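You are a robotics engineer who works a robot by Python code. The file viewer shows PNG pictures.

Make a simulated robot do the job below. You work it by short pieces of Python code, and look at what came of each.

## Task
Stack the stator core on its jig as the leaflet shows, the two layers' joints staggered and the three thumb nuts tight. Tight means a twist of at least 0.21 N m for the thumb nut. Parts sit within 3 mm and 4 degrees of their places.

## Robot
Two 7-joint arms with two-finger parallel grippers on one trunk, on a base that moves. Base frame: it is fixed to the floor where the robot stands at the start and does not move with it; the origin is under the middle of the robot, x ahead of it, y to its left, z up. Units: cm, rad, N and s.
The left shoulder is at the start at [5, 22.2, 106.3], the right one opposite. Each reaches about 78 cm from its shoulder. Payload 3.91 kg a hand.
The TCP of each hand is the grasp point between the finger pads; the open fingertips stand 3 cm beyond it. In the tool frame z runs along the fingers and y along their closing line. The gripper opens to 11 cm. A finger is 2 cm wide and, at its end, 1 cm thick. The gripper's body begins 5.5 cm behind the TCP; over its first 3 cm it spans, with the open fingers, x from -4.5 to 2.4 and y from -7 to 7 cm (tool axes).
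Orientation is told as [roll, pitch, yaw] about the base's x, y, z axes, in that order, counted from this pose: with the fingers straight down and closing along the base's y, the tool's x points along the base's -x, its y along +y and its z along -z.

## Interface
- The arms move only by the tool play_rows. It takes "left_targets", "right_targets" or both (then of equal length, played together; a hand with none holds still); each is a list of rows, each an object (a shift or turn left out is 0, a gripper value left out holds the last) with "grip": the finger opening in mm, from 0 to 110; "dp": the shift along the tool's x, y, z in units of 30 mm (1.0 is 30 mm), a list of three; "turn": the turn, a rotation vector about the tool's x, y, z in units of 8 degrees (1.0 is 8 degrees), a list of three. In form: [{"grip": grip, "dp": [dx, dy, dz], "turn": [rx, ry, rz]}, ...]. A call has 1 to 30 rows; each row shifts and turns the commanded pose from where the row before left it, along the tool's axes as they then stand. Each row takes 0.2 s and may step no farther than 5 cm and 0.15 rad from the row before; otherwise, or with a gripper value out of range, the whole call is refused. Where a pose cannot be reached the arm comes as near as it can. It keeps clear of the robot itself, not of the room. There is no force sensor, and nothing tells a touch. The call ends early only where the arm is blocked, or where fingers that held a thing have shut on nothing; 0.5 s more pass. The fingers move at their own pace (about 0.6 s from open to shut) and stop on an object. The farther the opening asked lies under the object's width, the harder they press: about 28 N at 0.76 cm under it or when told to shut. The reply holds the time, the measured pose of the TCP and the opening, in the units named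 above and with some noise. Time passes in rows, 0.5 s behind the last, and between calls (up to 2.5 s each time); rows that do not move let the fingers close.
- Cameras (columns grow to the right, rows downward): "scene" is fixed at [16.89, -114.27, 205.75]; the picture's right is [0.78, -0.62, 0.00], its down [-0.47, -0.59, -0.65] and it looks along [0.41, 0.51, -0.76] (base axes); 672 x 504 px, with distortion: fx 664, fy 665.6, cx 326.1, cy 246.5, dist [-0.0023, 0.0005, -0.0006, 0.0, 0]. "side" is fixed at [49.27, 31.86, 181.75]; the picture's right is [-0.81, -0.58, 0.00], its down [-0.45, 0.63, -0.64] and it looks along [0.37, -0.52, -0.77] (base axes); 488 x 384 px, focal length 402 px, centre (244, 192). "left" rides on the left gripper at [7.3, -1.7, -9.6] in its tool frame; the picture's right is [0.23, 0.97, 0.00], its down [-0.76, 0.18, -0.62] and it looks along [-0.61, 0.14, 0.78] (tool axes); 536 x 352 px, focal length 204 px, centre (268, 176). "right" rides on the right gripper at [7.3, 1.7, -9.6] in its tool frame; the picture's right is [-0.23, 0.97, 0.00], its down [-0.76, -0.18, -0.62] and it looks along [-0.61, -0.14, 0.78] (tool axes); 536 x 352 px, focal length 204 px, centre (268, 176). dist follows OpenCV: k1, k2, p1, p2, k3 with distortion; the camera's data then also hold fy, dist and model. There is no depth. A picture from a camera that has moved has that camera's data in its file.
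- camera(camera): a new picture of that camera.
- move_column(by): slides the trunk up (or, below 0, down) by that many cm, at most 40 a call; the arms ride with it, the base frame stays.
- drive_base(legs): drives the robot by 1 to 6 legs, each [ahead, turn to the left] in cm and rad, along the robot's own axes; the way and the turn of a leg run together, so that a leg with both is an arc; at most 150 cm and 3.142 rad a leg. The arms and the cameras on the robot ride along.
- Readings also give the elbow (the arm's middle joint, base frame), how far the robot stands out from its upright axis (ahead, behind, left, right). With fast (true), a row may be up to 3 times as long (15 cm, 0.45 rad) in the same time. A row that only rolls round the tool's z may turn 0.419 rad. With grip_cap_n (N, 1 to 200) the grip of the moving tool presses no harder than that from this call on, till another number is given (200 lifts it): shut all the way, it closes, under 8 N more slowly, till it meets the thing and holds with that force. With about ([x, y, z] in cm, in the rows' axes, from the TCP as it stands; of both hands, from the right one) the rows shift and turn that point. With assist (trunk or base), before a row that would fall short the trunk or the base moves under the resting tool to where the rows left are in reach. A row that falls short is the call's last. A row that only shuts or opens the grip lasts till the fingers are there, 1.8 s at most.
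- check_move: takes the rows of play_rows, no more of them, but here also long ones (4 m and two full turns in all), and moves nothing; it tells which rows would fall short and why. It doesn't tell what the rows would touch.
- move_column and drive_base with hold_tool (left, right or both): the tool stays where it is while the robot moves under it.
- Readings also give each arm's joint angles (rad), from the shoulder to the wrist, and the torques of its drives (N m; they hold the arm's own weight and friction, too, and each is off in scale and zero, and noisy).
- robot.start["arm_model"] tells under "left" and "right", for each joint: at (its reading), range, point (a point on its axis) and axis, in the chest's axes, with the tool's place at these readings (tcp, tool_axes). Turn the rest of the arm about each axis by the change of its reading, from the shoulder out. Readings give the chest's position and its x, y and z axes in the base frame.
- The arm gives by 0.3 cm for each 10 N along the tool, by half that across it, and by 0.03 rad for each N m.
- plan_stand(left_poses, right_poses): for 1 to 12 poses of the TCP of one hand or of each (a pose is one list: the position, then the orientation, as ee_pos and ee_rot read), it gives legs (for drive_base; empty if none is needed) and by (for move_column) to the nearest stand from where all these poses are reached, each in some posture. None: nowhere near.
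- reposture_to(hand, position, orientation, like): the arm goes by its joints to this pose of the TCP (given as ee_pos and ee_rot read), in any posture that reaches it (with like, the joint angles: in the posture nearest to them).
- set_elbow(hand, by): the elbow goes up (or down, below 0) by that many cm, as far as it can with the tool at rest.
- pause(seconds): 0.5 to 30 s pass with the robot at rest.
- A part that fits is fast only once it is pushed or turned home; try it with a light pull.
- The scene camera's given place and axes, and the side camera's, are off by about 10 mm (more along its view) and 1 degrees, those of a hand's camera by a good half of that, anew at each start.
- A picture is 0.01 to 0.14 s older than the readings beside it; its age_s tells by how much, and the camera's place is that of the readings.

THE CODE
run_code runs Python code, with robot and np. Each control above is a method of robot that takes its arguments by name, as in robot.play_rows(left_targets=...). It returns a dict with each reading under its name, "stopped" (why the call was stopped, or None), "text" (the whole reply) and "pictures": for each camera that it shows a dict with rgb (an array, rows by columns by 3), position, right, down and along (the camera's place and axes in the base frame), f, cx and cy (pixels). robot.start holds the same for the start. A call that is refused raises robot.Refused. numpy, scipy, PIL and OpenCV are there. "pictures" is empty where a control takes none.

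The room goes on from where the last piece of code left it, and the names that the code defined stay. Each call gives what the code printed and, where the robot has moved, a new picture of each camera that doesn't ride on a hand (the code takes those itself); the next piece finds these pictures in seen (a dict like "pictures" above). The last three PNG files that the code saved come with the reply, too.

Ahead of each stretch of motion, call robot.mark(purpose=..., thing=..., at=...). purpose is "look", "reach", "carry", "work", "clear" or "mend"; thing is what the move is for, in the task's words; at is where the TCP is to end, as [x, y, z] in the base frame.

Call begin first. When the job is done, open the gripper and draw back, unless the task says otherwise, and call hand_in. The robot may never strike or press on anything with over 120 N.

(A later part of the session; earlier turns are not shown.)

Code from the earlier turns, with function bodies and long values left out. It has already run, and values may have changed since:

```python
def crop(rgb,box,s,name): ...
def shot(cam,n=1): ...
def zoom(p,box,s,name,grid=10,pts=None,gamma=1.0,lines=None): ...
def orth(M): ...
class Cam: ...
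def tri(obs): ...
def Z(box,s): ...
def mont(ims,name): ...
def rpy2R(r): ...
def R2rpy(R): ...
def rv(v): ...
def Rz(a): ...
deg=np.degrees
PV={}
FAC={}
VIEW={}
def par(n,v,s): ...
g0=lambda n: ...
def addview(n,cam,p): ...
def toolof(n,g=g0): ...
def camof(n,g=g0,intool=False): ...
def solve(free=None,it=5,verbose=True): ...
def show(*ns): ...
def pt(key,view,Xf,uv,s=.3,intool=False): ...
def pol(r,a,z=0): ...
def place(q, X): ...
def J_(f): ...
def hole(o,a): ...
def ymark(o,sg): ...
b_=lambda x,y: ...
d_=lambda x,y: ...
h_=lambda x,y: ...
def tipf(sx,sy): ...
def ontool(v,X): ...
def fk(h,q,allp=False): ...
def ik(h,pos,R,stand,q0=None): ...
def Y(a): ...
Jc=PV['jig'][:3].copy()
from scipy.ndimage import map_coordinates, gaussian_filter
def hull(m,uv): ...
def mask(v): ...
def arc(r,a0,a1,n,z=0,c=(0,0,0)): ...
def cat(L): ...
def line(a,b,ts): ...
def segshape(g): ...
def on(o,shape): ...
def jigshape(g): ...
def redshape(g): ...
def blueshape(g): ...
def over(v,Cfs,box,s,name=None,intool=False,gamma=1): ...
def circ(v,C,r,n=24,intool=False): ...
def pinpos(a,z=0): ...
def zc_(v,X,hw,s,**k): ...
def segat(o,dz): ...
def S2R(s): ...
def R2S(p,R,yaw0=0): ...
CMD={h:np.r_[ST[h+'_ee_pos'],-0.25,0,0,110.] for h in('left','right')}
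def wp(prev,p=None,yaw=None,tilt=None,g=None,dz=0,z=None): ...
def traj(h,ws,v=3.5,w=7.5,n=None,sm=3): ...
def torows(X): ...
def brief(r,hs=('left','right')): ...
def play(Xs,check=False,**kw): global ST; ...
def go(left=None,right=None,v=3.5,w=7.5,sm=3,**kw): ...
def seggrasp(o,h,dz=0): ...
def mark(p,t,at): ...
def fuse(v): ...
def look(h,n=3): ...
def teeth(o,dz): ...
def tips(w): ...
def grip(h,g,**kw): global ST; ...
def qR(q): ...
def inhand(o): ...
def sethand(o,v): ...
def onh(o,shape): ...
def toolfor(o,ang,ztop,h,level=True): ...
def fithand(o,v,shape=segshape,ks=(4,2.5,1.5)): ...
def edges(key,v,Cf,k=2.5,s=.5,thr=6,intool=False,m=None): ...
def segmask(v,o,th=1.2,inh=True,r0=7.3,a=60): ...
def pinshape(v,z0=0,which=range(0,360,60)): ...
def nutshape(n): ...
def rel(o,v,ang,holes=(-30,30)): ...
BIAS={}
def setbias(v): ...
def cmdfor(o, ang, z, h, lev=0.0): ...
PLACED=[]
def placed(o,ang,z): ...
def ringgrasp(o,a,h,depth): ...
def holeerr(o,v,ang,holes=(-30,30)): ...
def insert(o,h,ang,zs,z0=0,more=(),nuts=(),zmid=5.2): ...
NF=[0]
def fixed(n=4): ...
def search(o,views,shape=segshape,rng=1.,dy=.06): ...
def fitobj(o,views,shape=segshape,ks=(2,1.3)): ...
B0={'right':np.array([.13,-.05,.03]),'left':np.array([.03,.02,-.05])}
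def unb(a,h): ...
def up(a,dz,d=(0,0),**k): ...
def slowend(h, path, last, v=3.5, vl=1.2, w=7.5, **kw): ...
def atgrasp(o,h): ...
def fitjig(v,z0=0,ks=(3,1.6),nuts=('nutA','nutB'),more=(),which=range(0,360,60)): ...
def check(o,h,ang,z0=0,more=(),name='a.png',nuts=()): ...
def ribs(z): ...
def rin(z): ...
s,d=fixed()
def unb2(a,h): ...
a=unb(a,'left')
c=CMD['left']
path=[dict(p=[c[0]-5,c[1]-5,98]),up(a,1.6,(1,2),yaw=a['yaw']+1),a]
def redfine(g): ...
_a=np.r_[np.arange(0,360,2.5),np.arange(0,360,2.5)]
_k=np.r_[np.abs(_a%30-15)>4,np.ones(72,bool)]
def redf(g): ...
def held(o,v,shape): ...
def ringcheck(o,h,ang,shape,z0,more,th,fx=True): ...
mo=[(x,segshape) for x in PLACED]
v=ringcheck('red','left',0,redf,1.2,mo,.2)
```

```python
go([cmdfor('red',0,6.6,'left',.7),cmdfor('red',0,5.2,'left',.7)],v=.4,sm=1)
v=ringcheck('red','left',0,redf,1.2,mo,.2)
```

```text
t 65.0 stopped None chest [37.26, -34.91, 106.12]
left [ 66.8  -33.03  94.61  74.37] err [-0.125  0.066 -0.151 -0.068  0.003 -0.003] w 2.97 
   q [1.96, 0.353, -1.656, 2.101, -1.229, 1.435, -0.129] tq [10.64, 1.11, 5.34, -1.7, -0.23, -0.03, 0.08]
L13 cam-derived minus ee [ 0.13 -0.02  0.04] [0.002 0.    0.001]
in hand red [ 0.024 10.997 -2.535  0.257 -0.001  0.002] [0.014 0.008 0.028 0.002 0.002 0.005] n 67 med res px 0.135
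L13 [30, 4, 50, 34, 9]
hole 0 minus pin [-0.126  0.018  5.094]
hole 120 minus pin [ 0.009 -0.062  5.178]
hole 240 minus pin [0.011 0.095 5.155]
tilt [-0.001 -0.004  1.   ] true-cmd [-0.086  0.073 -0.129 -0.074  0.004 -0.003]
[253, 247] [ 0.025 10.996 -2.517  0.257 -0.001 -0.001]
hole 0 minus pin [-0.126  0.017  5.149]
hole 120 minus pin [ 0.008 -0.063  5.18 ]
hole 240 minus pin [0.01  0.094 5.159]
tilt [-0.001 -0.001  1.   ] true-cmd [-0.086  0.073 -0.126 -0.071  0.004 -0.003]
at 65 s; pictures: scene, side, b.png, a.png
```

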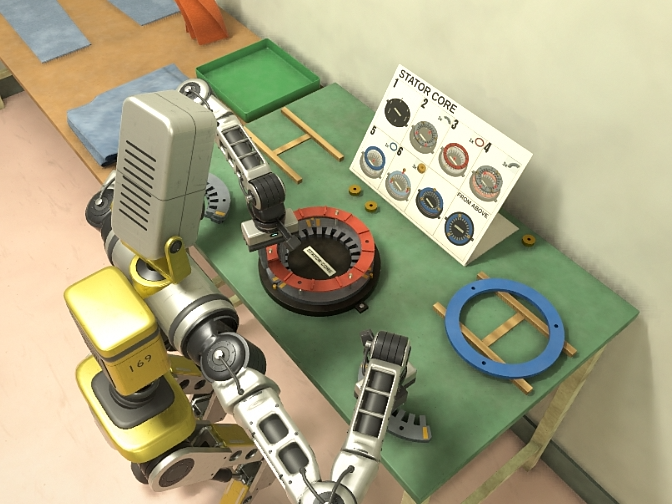

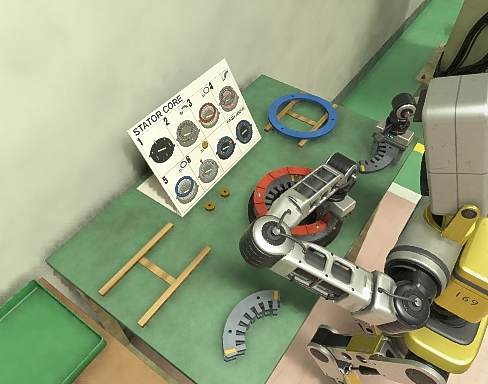

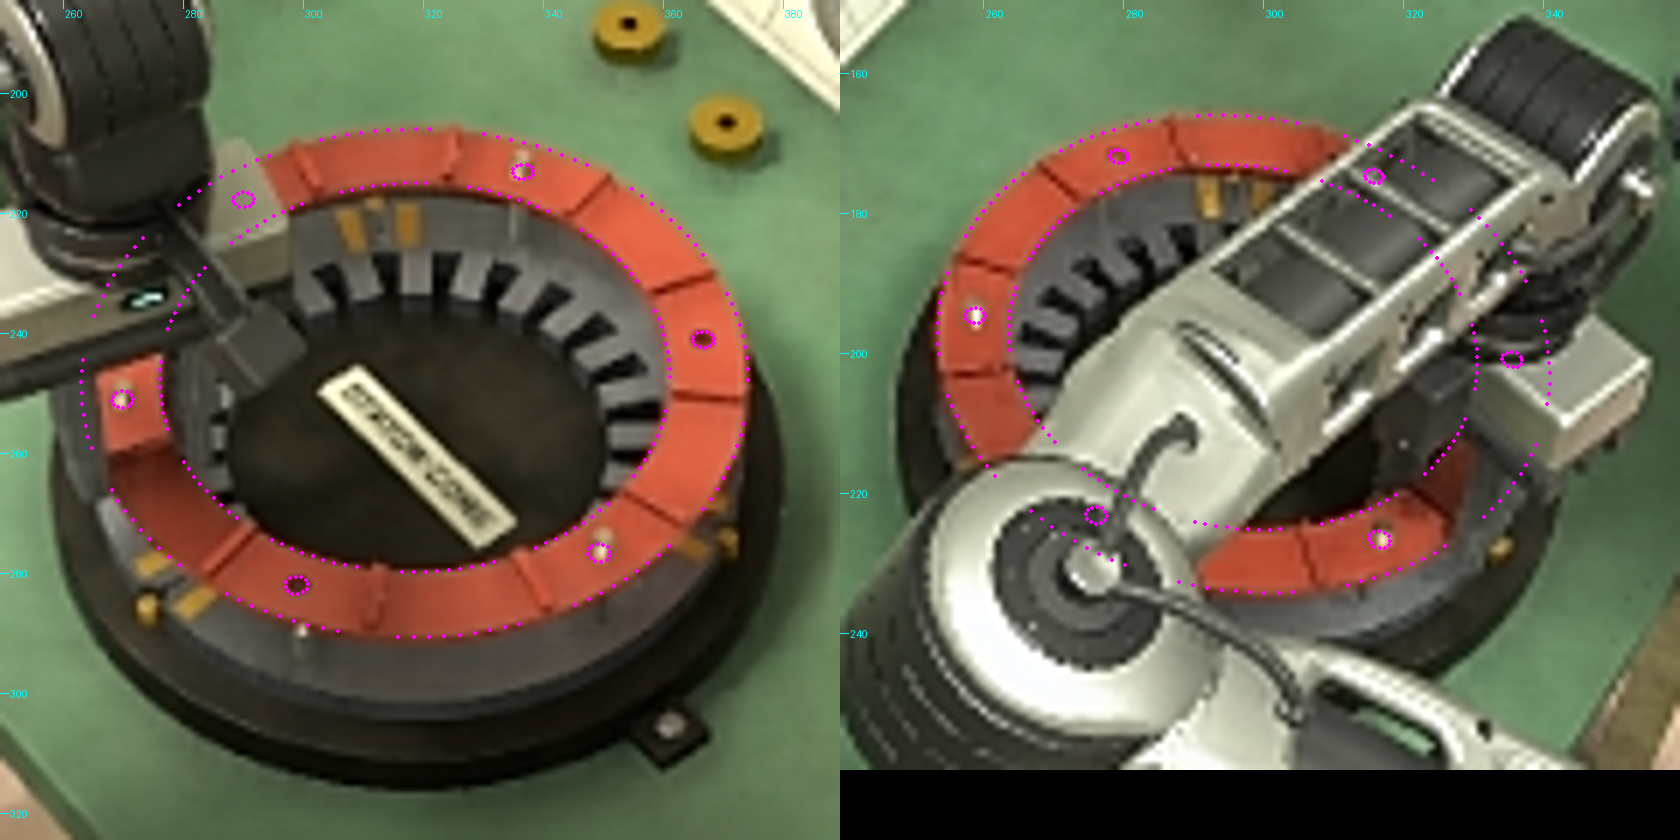

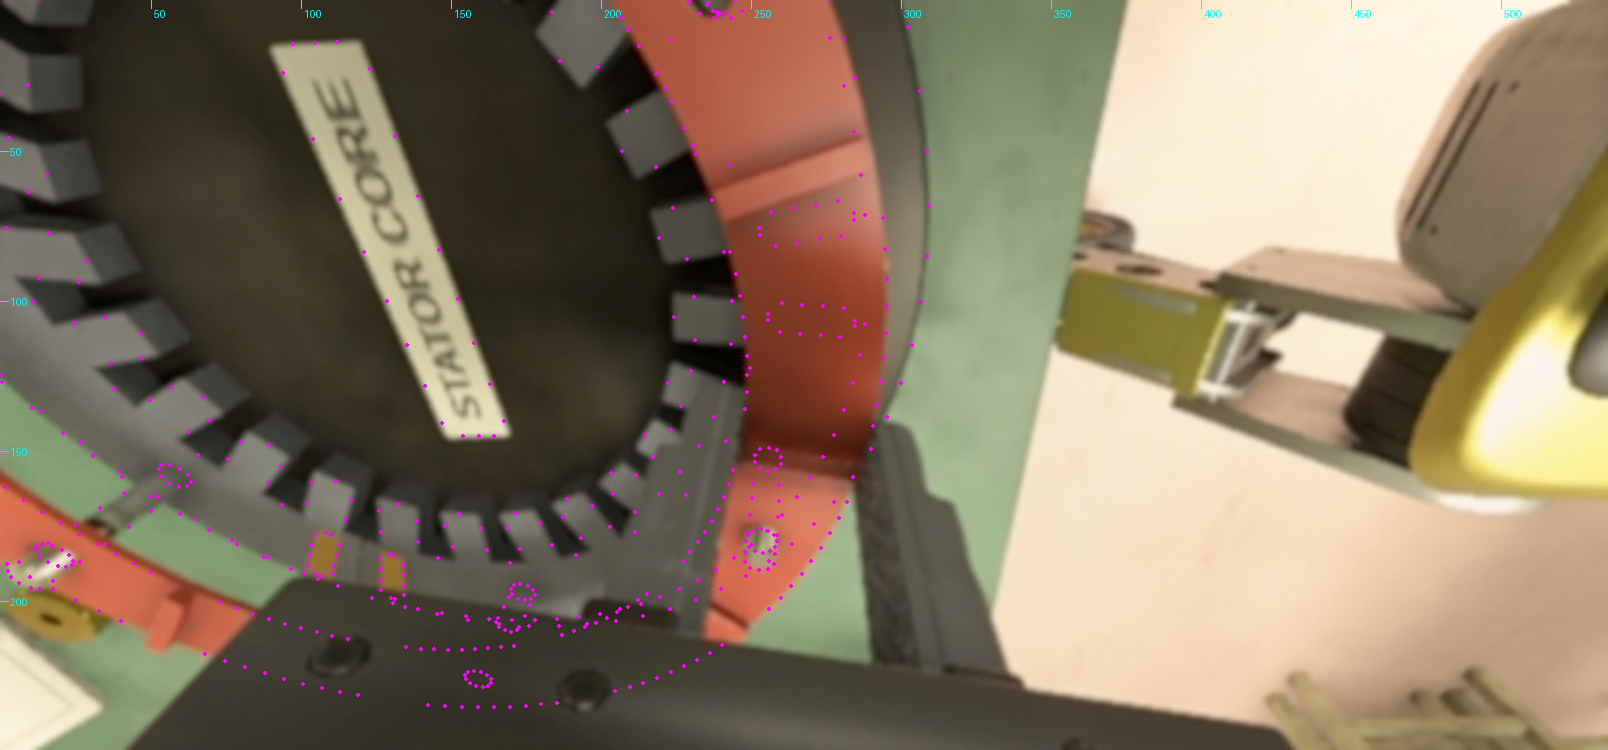

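```python
go([cmdfor('red',0,4.2,'left'),cmdfor('red',0,1.78,'left')],v=.5,sm=2)
v=ringcheck('red','left',0,redf,1.2,mo,.2)
```

```text
t 66.9 stopped None chest [37.23, -34.91, 106.12]
left [ 66.84 -33.11  91.5   74.71] err [-0.097  0.089  0.122 -0.194 -0.005 -0.011] w 2.94 
   q [1.906, 0.34, -1.714, 2.129, -1.325, 1.379, -0.091] tq [8.75, 0.69, 3.41, -1.72, -0.07, -0.15, 0.12]
L14 cam-derived minus ee [ 0.04 -0.09  0.06] [ 0.003 -0.002  0.   ]
in hand red [-0.013 10.977 -2.287  0.263 -0.003 -0.073] [0.015 0.008 0.032 0.002 0.002 0.006] n 51 med res px 0.16
L14 [32, 2, 18, 9, 10]
hole 0 minus pin [0.025 0.    3.232]
hole 120 minus pin [-0.012 -0.021  2.035]
hole 240 minus pin [-0.012 -0.076  1.886]
tilt [-0.007  0.077  0.997] true-cmd [-0.087  0.048  0.135 -0.248 -0.003 -0.012]
[179, 203] [ 0.004 10.973 -2.2    0.261 -0.    -0.088]
hole 0 minus pin [-0.011  0.001  3.5  ]
hole 120 minus pin [-0.011 -0.062  2.066]
hole 240 minus pin [-0.01  -0.079  1.863]
tilt [-0.01   0.093  0.996] true-cmd [-0.089  0.051  0.134 -0.255 -0.003 -0.012]
at 67 s; pictures: scene, side, b.png, a.png
```

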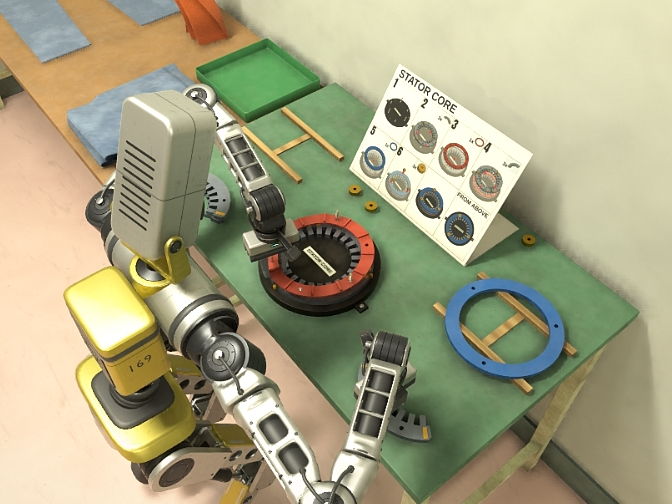

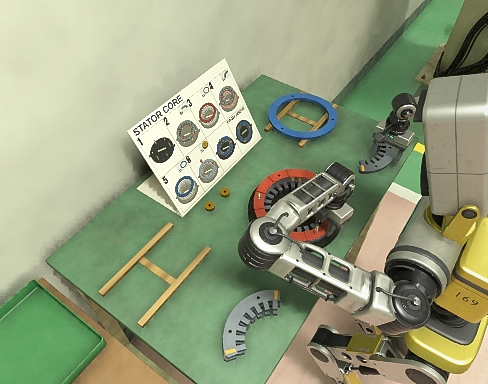

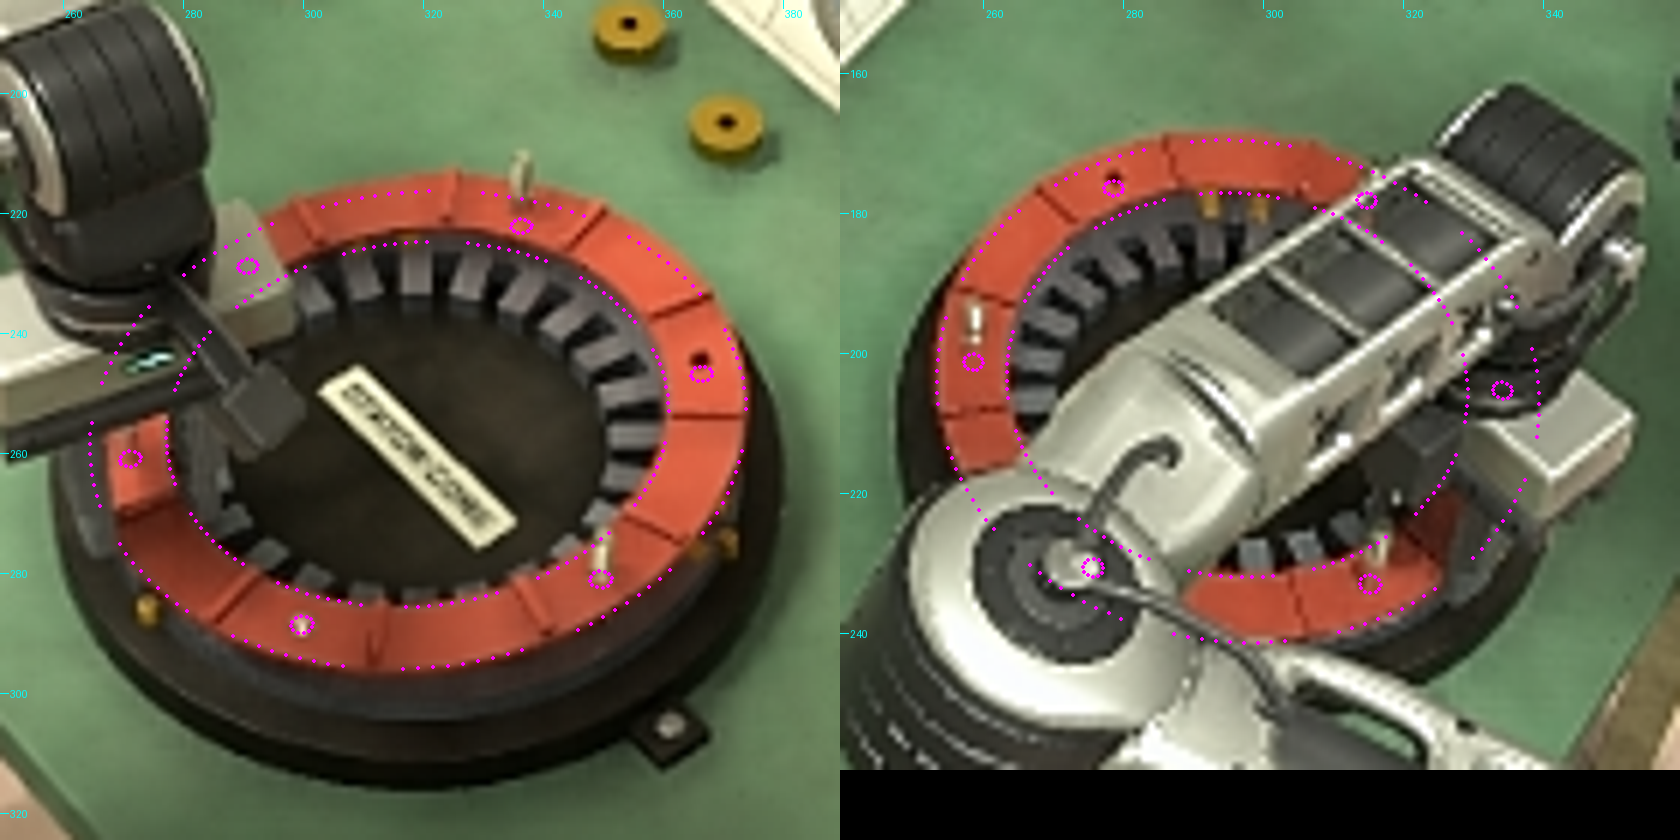

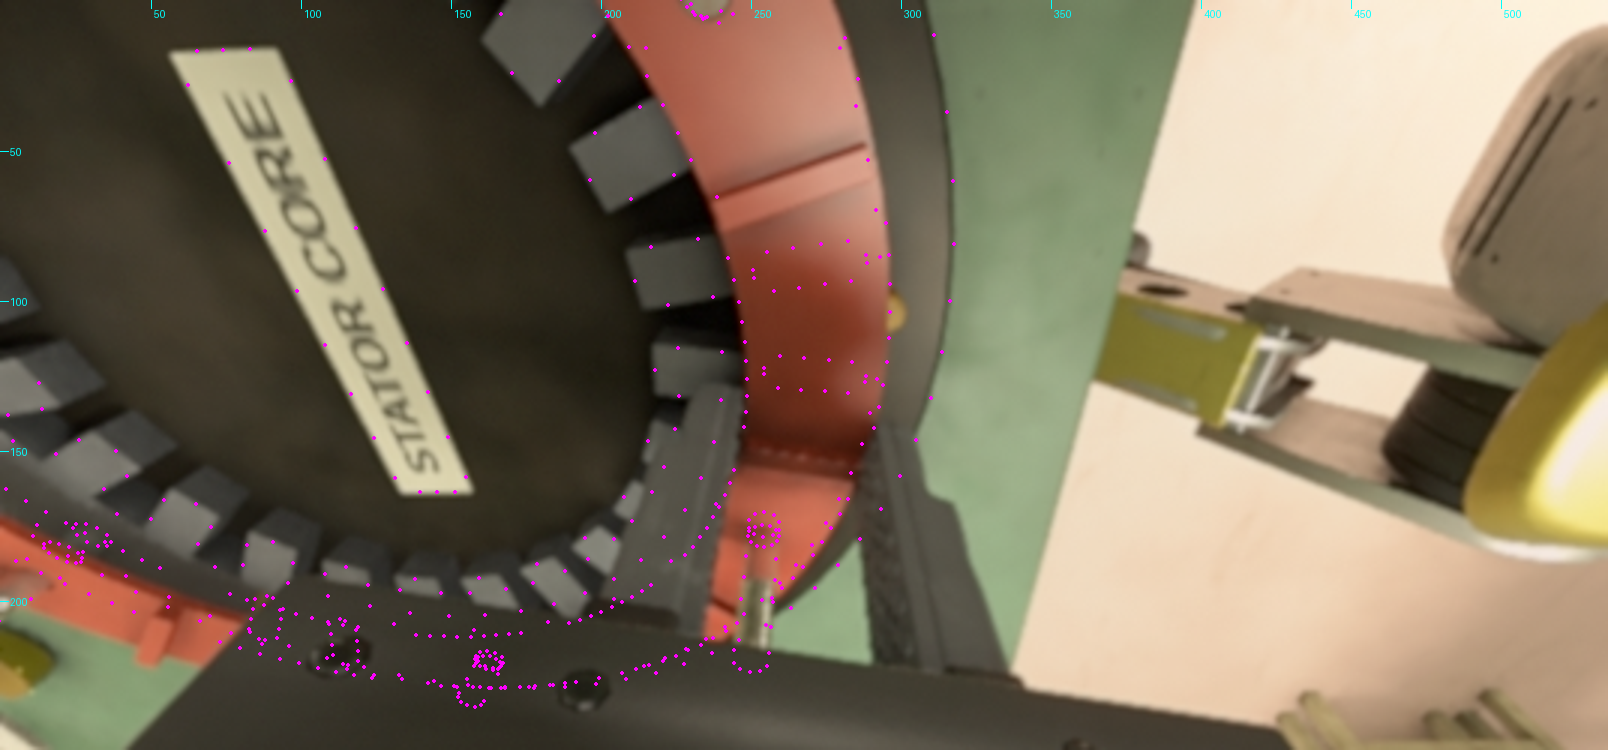

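```python
for k in [k for k in FAC if k.endswith('redh')]: del FAC[k]
s,d='S%d'%NF[0],'D%d'%NF[0]
def ringfit(o,views,shape,zs=np.arange(1.3,3.6,.2),ts=np.arange(-.12,.121,.02),yaw=0):
    G_={}
    for v in views:
        im=VIEW[v]['p']['rgb'].astype(float);im=im[...,0]-im[...,2] if o.endswith('blue') else im[...,0]-im[...,1]
        G_[v]=(gaussian_filter(im,.9,order=(0,1)),gaussian_filter(im,.9,order=(1,0)),camof(v))
    P,Q=shape(g0);best=(-1,None)
    for z in zs:
        for a in ts:
            for b in ts:
                q=np.r_[PV['jig']+[0,0,z,yaw],a,b];sc=0
                for v,(gx,gy,c) in G_.items():
                    u=c.proj(place(q,P));t=c.proj(place(q,Q))-u;t/=np.linalg.norm(t,axis=1,keepdims=True)
                    ui=np.clip(u.round(),0,[gx.shape[1]-1,gx.shape[0]-1]).astype(int)
                    sc+=np.abs(-gx[ui[:,1],ui[:,0]]*t[:,1]+gy[ui[:,1],ui[:,0]]*t[:,0]).sum()
                if sc>best[0]: best=(sc,q)
    for k in [k for k in FAC if k.endswith(o+'e')]: del FAC[k]
    par(o,best[1],[.1,.1,1,.01,.1,.1]);fitobj(o,views,shape)
    print([(a,(place(PV[o],pol(11,a-deg(yaw)))-pinpos(a)).round(2).tolist()) for a in range(0,360,60)])
    mont([over(x,[on(o,shape)],(250,195,390,325) if x[0]=='S' else (240,160,360,260),6 if x[0]=='S' else 7) for x in views if x[0] in 'SD'],'b.png')
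ringfit('Pred',[s,d],redf)
```

```text
Pred [ 77.457 -36.011  89.85   -1.579   0.056  -0.081] [0.012 0.011 0.017 0.002 0.002 0.002] [243, 263] [0.12, 0.24]
[(0, [-0.04, 0.05, 3.77]), (60, [-0.04, 0.04, 3.86]), (120, [-0.0, 0.01, 2.97]), (180, [0.03, -0.03, 1.99]), (240, [0.03, -0.02, 1.9]), (300, [-0.01, 0.02, 2.79])]
at 67 s; pictures: b.png
```

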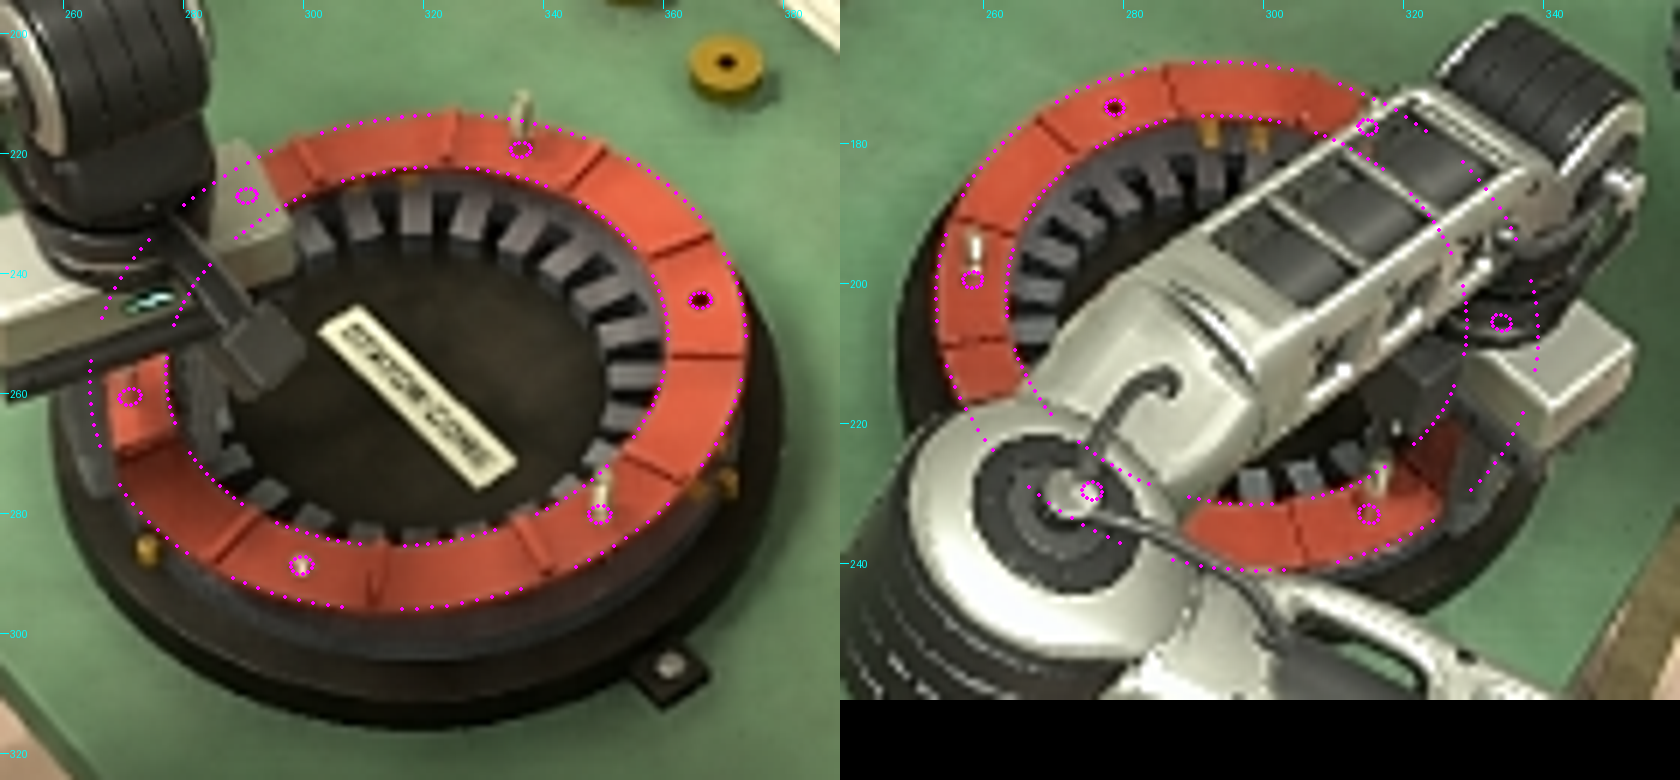

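```python
mark('clear','red ring',CMD['left'])
grip('left',40)
s,d=fixed();ringfit('Pred',[s,d],redf)
```

```text
t 67.6 stopped None chest [37.24, -34.91, 106.12]
left [ 66.98 -33.23  91.26  75.06] err [ 0.043 -0.031 -0.118  0.149  0.001 -0.003] w 4.04 
   q [1.901, 0.337, -1.721, 2.119, -1.325, 1.381, -0.091] tq [10.18, 0.91, 5.1, -1.5, 0.03, 0.06, 0.14]
Pred [ 77.459 -36.     89.833  -1.583   0.06   -0.08 ] [0.012 0.011 0.016 0.002 0.002 0.002] [255, 261] [0.13, 0.215]
[(0, [-0.08, 0.06, 3.74]), (60, [-0.06, 0.02, 3.87]), (120, [0.02, -0.02, 2.99]), (180, [0.08, -0.01, 1.99]), (240, [0.05, 0.03, 1.86]), (300, [-0.03, 0.06, 2.74])]
at 68 s; pictures: scene, side, b.png
```

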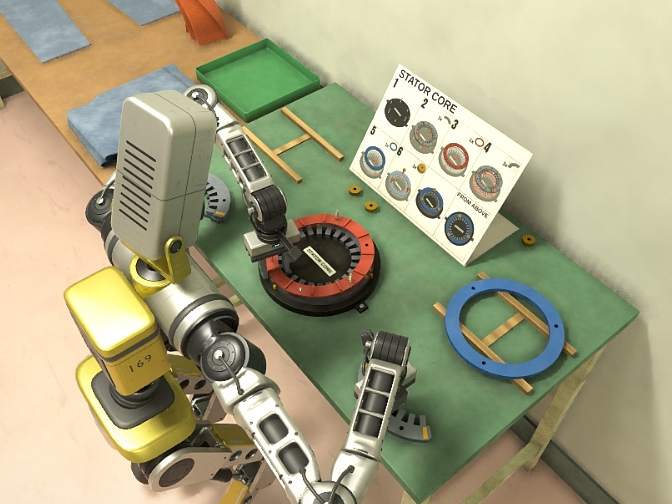

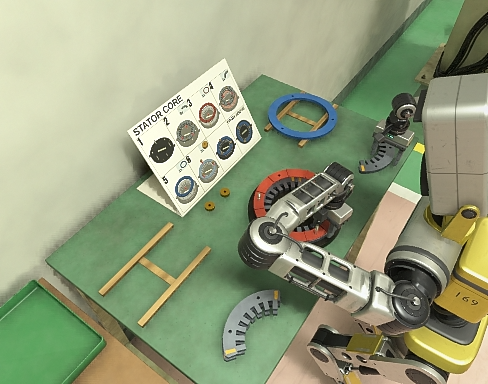

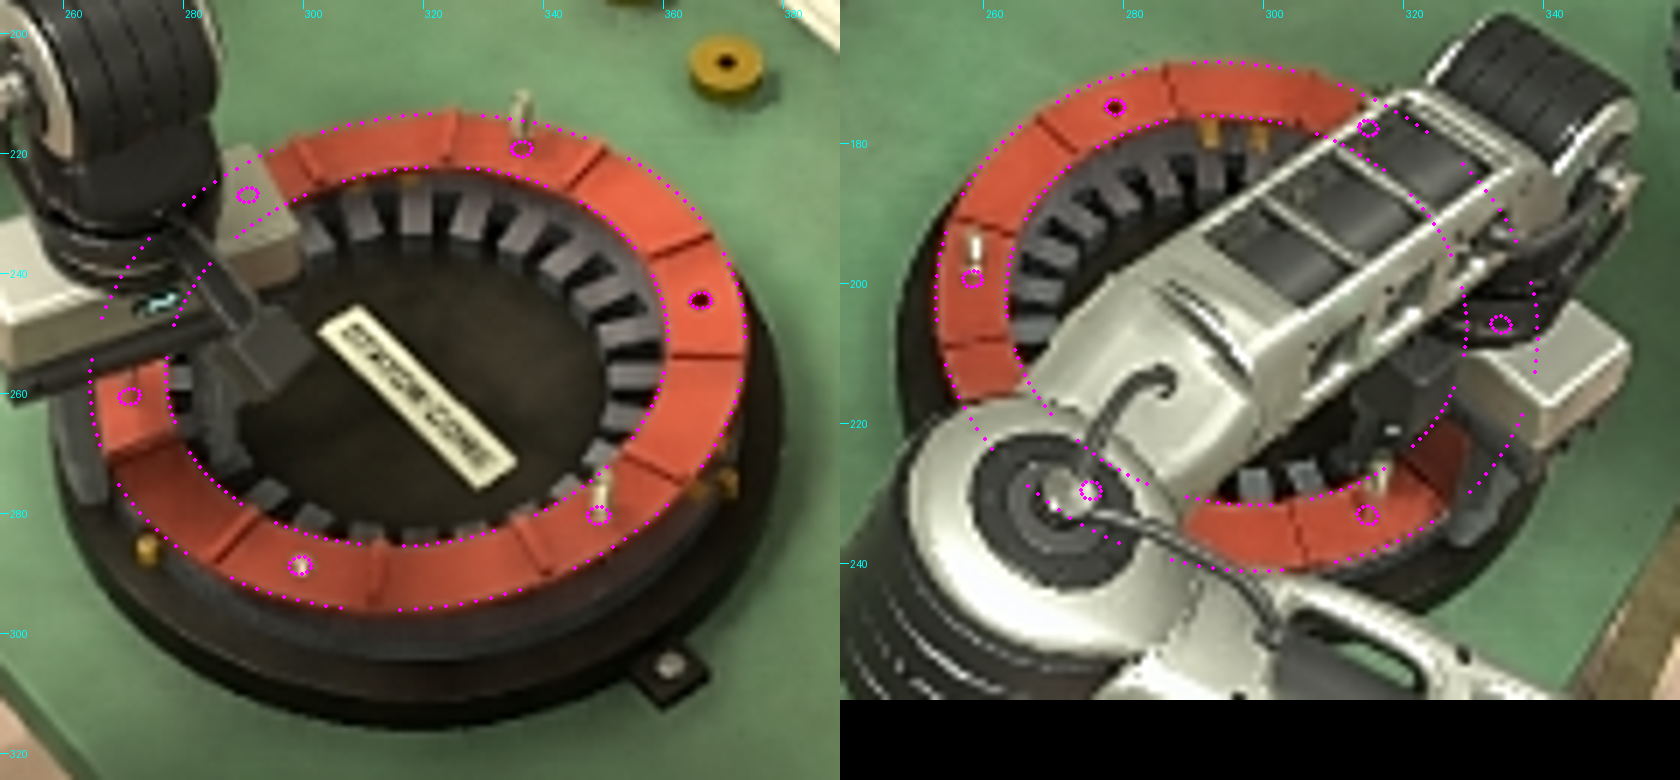

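```python
Pp=place(PV['Pred'],pol(11,28));print(Pp)
mark('mend','red ring',Pp+[0,0,3])
c=CMD['left'].copy();t=Pp+[0,0,3]-B0['left']
slowend('left',[dict(z=96.2,tilt=[0,0]),dict(p=[c[0]+4,c[1]-3,97]),dict(p=t+[-1,1,3],g=0),dict(p=t+[0,0,1])],[dict(p=t+[0,0,-.6])],v=3,vl=.4)
s,d=fixed();ringfit('Pred',[s,d],redf)
```

```text
[ 82.471 -45.731  90.917]
t 70.8 stopped None chest [37.22, -34.91, 106.13]
left [ 82.4  -45.65  93.47  75.06] err [-0.041  0.101  0.103  0.149 -0.006 -0.003] w 0.0 
   q [1.817, -0.145, -1.707, 1.096, -1.276, 1.525, -0.607] tq [11.44, 1.77, 3.38, -0.97, -0.26, 0.01, 0.15]
Pred [ 77.463 -36.015  89.879  -1.577  -0.034  -0.08 ] [0.012 0.011 0.015 0.002 0.002 0.002] [252, 238] [0.185, 0.195]
[(0, [0.03, 0.04, 3.79]), (60, [0.01, 0.02, 3.02]), (120, [-0.02, -0.01, 2.15]), (180, [-0.03, -0.03, 2.04]), (240, [-0.01, -0.01, 2.8]), (300, [0.02, 0.02, 3.68])]
at 71 s; pictures: scene, side, b.png
```

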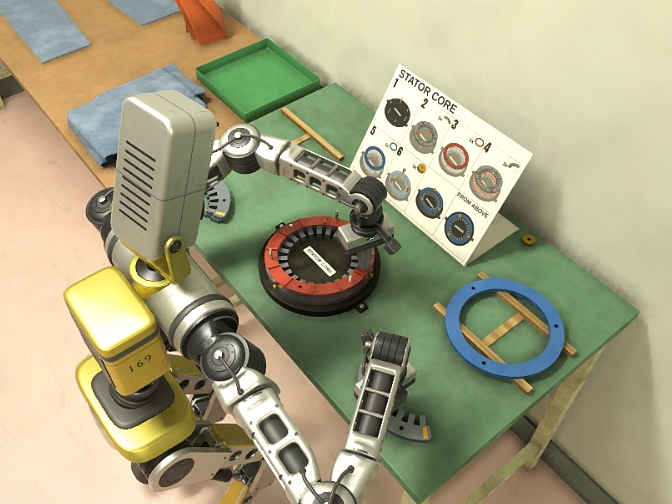

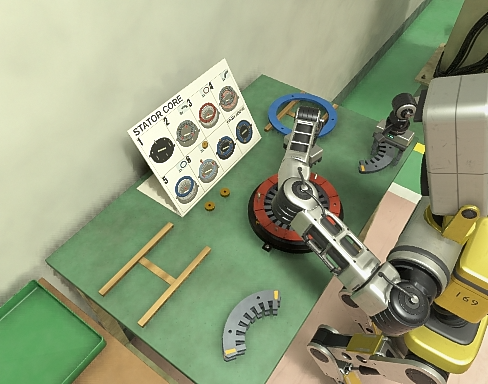

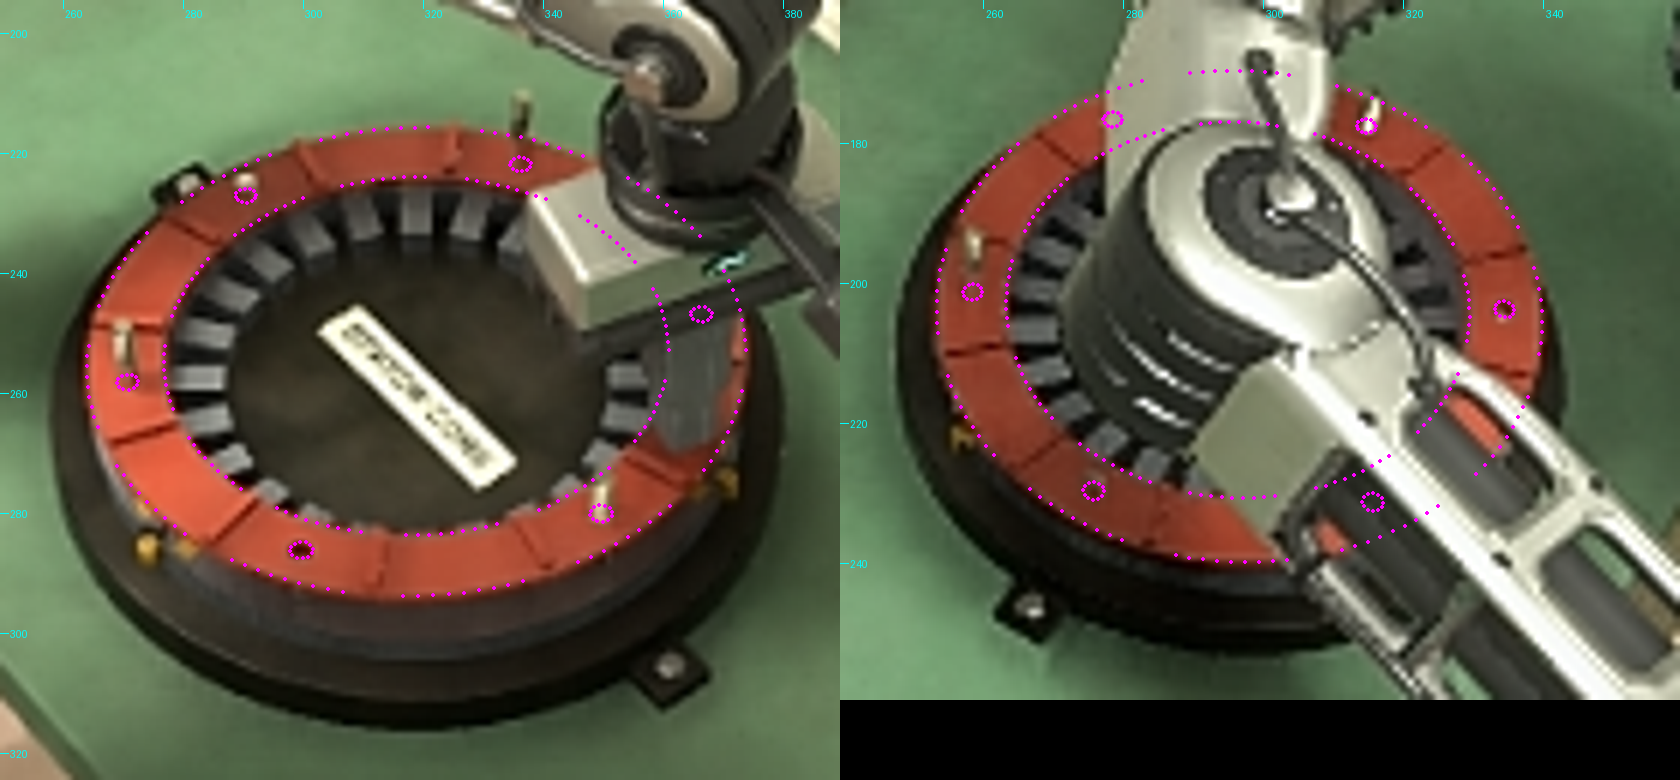

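```python
v=look('left',6)
print(edges(v+'Prede',v,on('Pred',redf),3));solve(['v_'+v,'Pred'],it=3);edges(v+'Prede',v,on('Pred',redf),1.5);solve(['v_'+v,'Pred'],it=3)
print([(a,(place(PV['Pred'],pol(11,a))-pinpos(a)).round(2).tolist()) for a in range(0,360,60)])
over(v,[on('Pred',redf)],(0,0,536,250),3,'a.png',gamma=.8)
mont([zc_(v,pinpos(0,4.5),35,10,gamma=.7),zc_('R1',pinpos(120,3.7),14,25,gamma=.6,pts=np.vstack([circ('R1',pinpos(120,z),.4,20) for z in (3.7,)]))],'b.png')
```

```text
L15 cam-derived minus ee [-0.01 -0.04  0.02] [0.001 0.    0.   ]
118
cost 143.6 n 608 step 0.0061
cost 133.6 n 603 step 0.001
[(0, [0.02, 0.04, 3.76]), (60, [0.0, 0.01, 2.99]), (120, [-0.01, -0.03, 2.12]), (180, [-0.01, -0.03, 2.03]), (240, [0.0, 0.01, 2.81]), (300, [0.02, 0.04, 3.68])]
at 71 s; pictures: a.png, b.png
```

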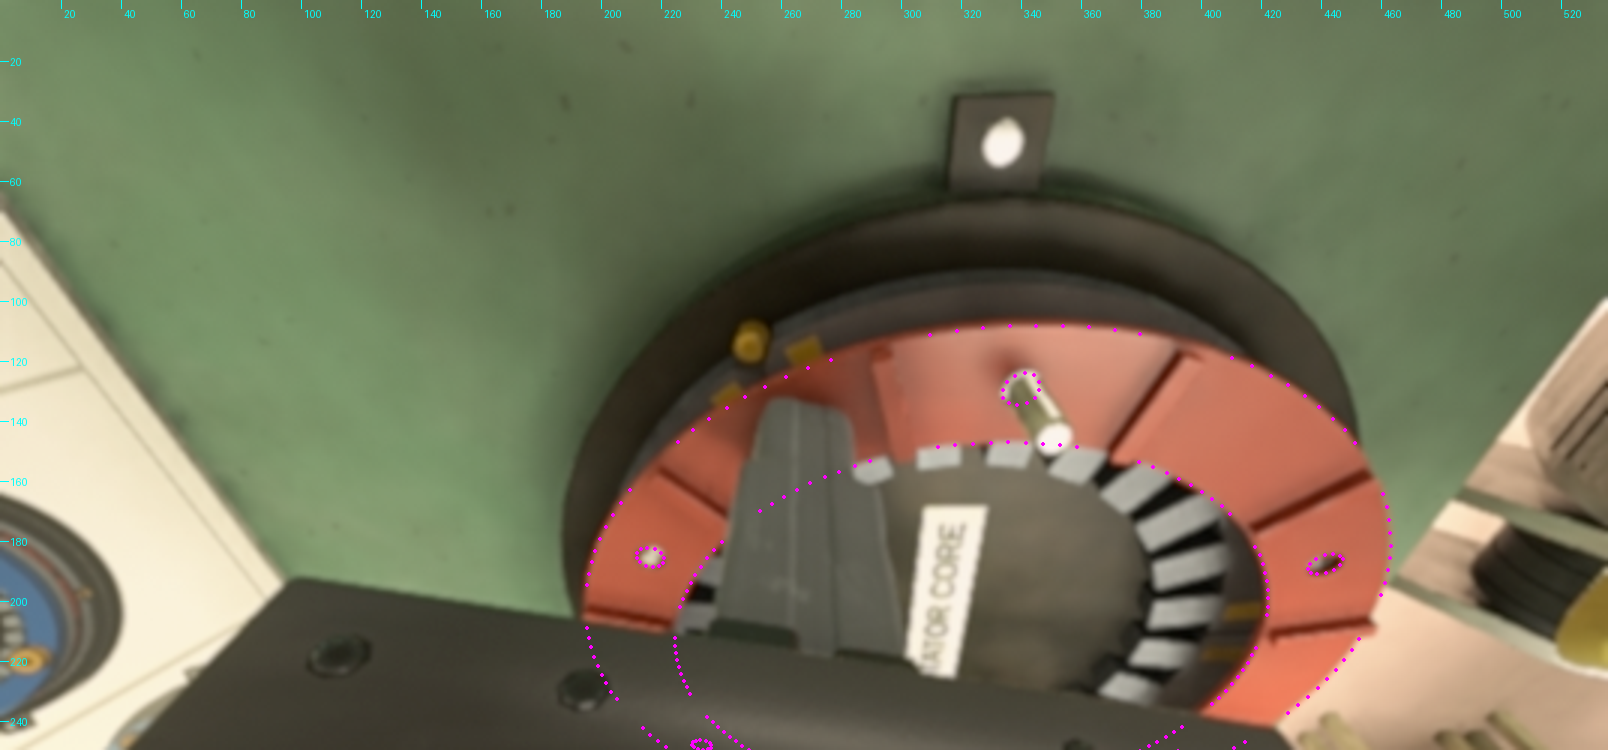

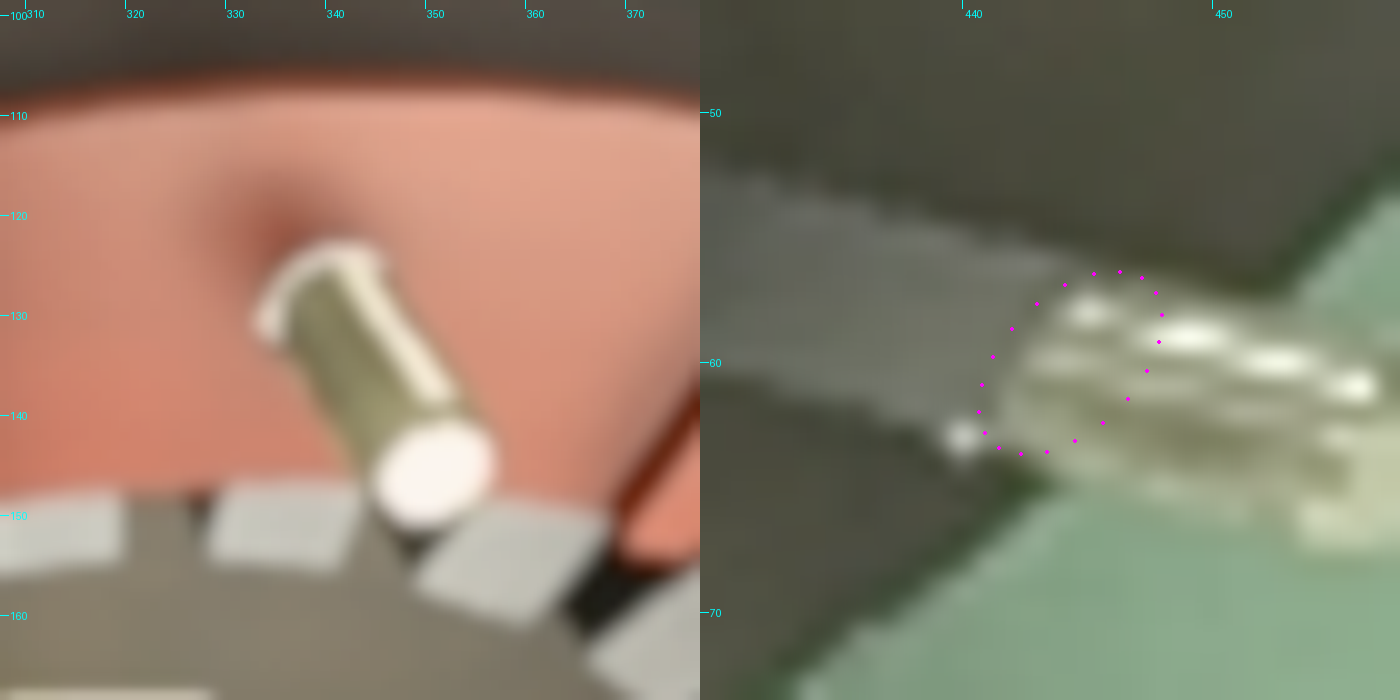

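```python
setbias('L15');print(BIAS['left'])
t=pinpos(0,3.77+3)-BIAS['left'][:3]*[1,1,0]
mark('mend','red ring',pinpos(0,4.5))
slowend('left',[dict(z=96.8,g=16),dict(p=t+[2.5,.5,3.8],yaw=84),dict(p=t+[0,0,3.4],yaw=89.5),dict(p=t+[0,0,.8])],[dict(p=t+[0,0,-.7])],v=1.3,vl=.4)
s,d=fixed();ringfit('Pred',[s,d],redf)
```

```text
[-0.04   0.099  0.18   0.184 -0.005 -0.003]
t 74.0 stopped None chest [37.24, -34.91, 106.12]
left [ 77.42 -47.1   92.96  89.27] err [-0.001  0.02  -0.078 -0.233  0.     0.002] w 1.61 
   q [1.848, -0.147, -1.712, 1.274, -1.255, 1.482, -0.192] tq [12.42, 2.37, 4.91, -1.58, -0.11, -0.04, 0.13]
Pred [ 77.499 -36.046  88.507  -1.576  -0.003   0.002] [0.012 0.011 0.017 0.002 0.002 0.002] [232, 239] [0.23, 0.24]
[(0, [0.06, -0.02, 1.51]), (60, [0.05, -0.01, 1.5]), (120, [0.03, -0.01, 1.52]), (180, [0.02, -0.02, 1.57]), (240, [0.03, -0.04, 1.58]), (300, [0.05, -0.04, 1.56])]
at 74 s; pictures: scene, side, b.png
```

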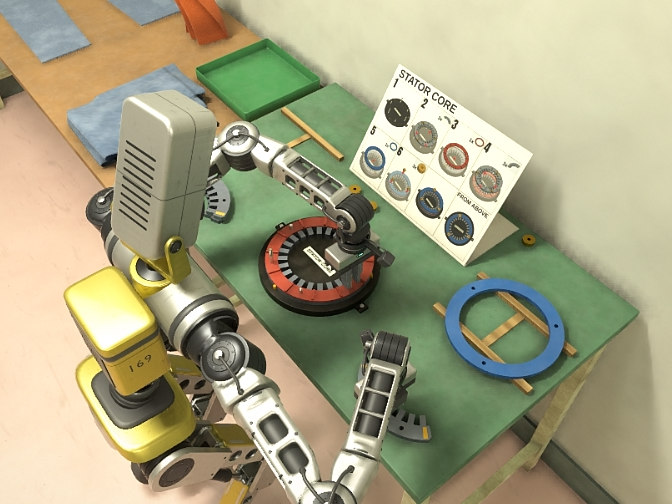

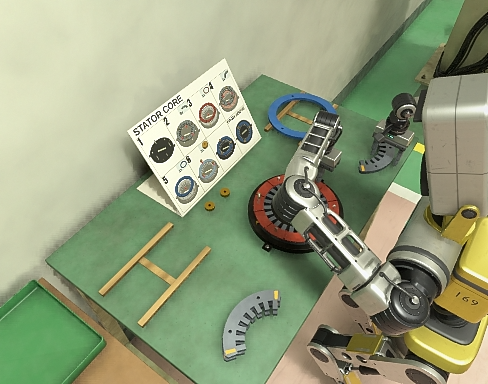

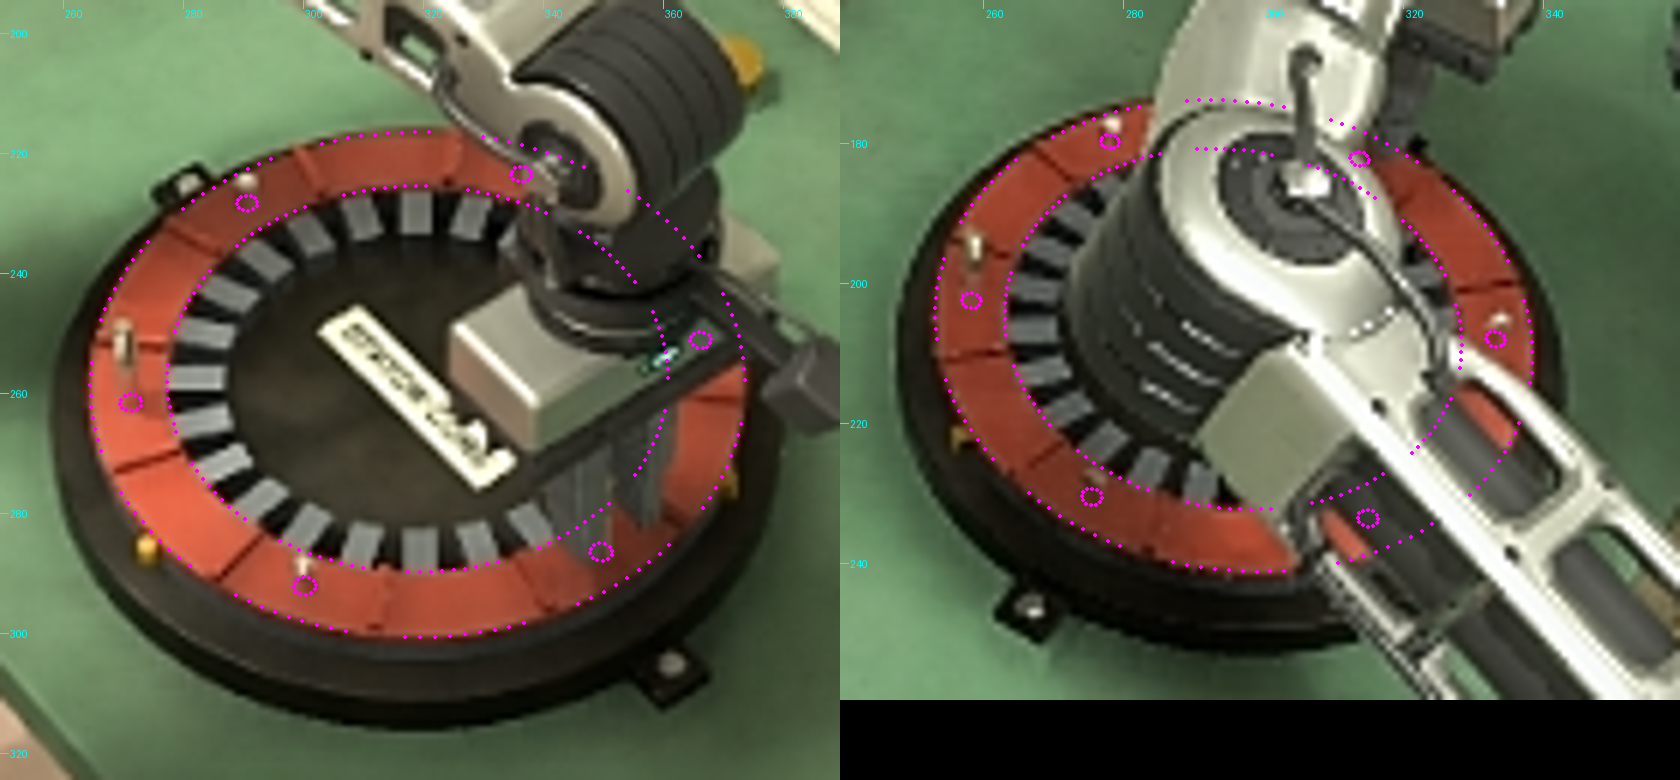

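```python
a=unb(seggrasp('sL2','left'),'left');c=CMD['left'].copy()
mark('reach','stator segment',a['p'])
slowend('left',[dict(z=98.5),dict(p=[74,-22,98],g=70),up(a,5),up(a,2.5)],[a])
print(atgrasp('sL2','left'))
s,d=fixed();ringfit('Pred',[s,d],redf,zs=[1.5],ts=[0])
w=grip('right',0)
if 4.6<w<5.4:
    PV['h_sR1'][1]=-9.92;PV['h_sR1'][0]=.07
    a=unb(toolfor('sR1',270,8.2,'right'),'right');mark('carry','stator segment',toolfor('sR1',270,3.1,'right')['p'])
    c=CMD['right'];go(right=[dict(dz=5),dict(p=[c[0]+1,c[1]+9,98.6]),up(a,1.3,(0,-2.5)),a],v=3)
    mo=[('Pred',redf)]
    v=check('sR1','right',270,1.5,more=mo)
```

```text
t 78.4 stopped None chest [37.25, -34.91, 106.16]
left [71.5  -0.47 89.47 86.34] err [-0.092  0.131 -0.104  0.194 -0.007  0.   ] w 7.02 
   q [1.854, 1.443, -1.791, 2.138, -1.506, 1.599, -0.937] tq [6.5, -2.09, 5.08, -0.15, -0.06, 0.0, 0.11]
L16 cam-derived minus ee [ 0.18 -0.01  0.  ] [ 0.002 -0.     0.002]
sL2 [61.686  0.083 87.421 -0.066] [0.013 0.014 0.011 0.001] [76] [0.09]
grasp [ 0.077 -9.993 -2.037  1.567  0.     0.   ]
True
Pred [ 77.487 -36.053  88.519  -1.579  -0.001  -0.001] [0.011 0.01  0.015 0.002 0.002 0.002] [274, 276] [0.18, 0.175]
[(0, [0.01, -0.03, 1.57]), (60, [0.02, -0.04, 1.55]), (120, [0.03, -0.04, 1.53]), (180, [0.04, -0.03, 1.54]), (240, [0.03, -0.02, 1.56]), (300, [0.02, -0.02, 1.57])]
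t 79.4 stopped None chest [37.25, -34.91, 106.16]
right [ 64.27 -72.33  88.37 -92.42] err [ 0.091  0.008  0.074  0.052  0.004 -0.   ] w 5.14 
   q [1.984, 1.74, -1.902, 2.325, -1.564, 1.672, -0.937] tq [3.76, -2.72, 4.93, 0.79, -0.04, -0.24, 0.08]
t 83.2 stopped None chest [37.3, -34.91, 106.4]
right [ 67.7  -35.87  97.22 -90.58] err [ 0.288  0.107 -0.061 -0.211 -0.003  0.004] w 5.14 
   q [2.058, 0.309, -1.679, 2.012, -1.127, 1.424, 0.077] tq [12.15, 3.49, 7.37, -2.19, -0.11, -0.14, -0.03]
R12 cam-derived minus ee [-0.08 -0.07  0.01] [-0.    -0.001  0.001]
in hand sR1 [ 0.063 -9.926 -2.119  1.567  0.004 -0.002] [0.014 0.008 0.088 0.001 0.004 0.01 ] n 61 med res px 0.105
R12 [24, 10, 59]
hole -30 minus pin [0.165 0.148 8.12 ]
hole 30 minus pin [0.103 0.149 8.198]
tilt [0.005 0.007 1.   ] true-cmd [ 0.264  0.089 -0.055 -0.179 -0.003  0.003]
at 83 s; pictures: scene, side, b.png, a.png
```

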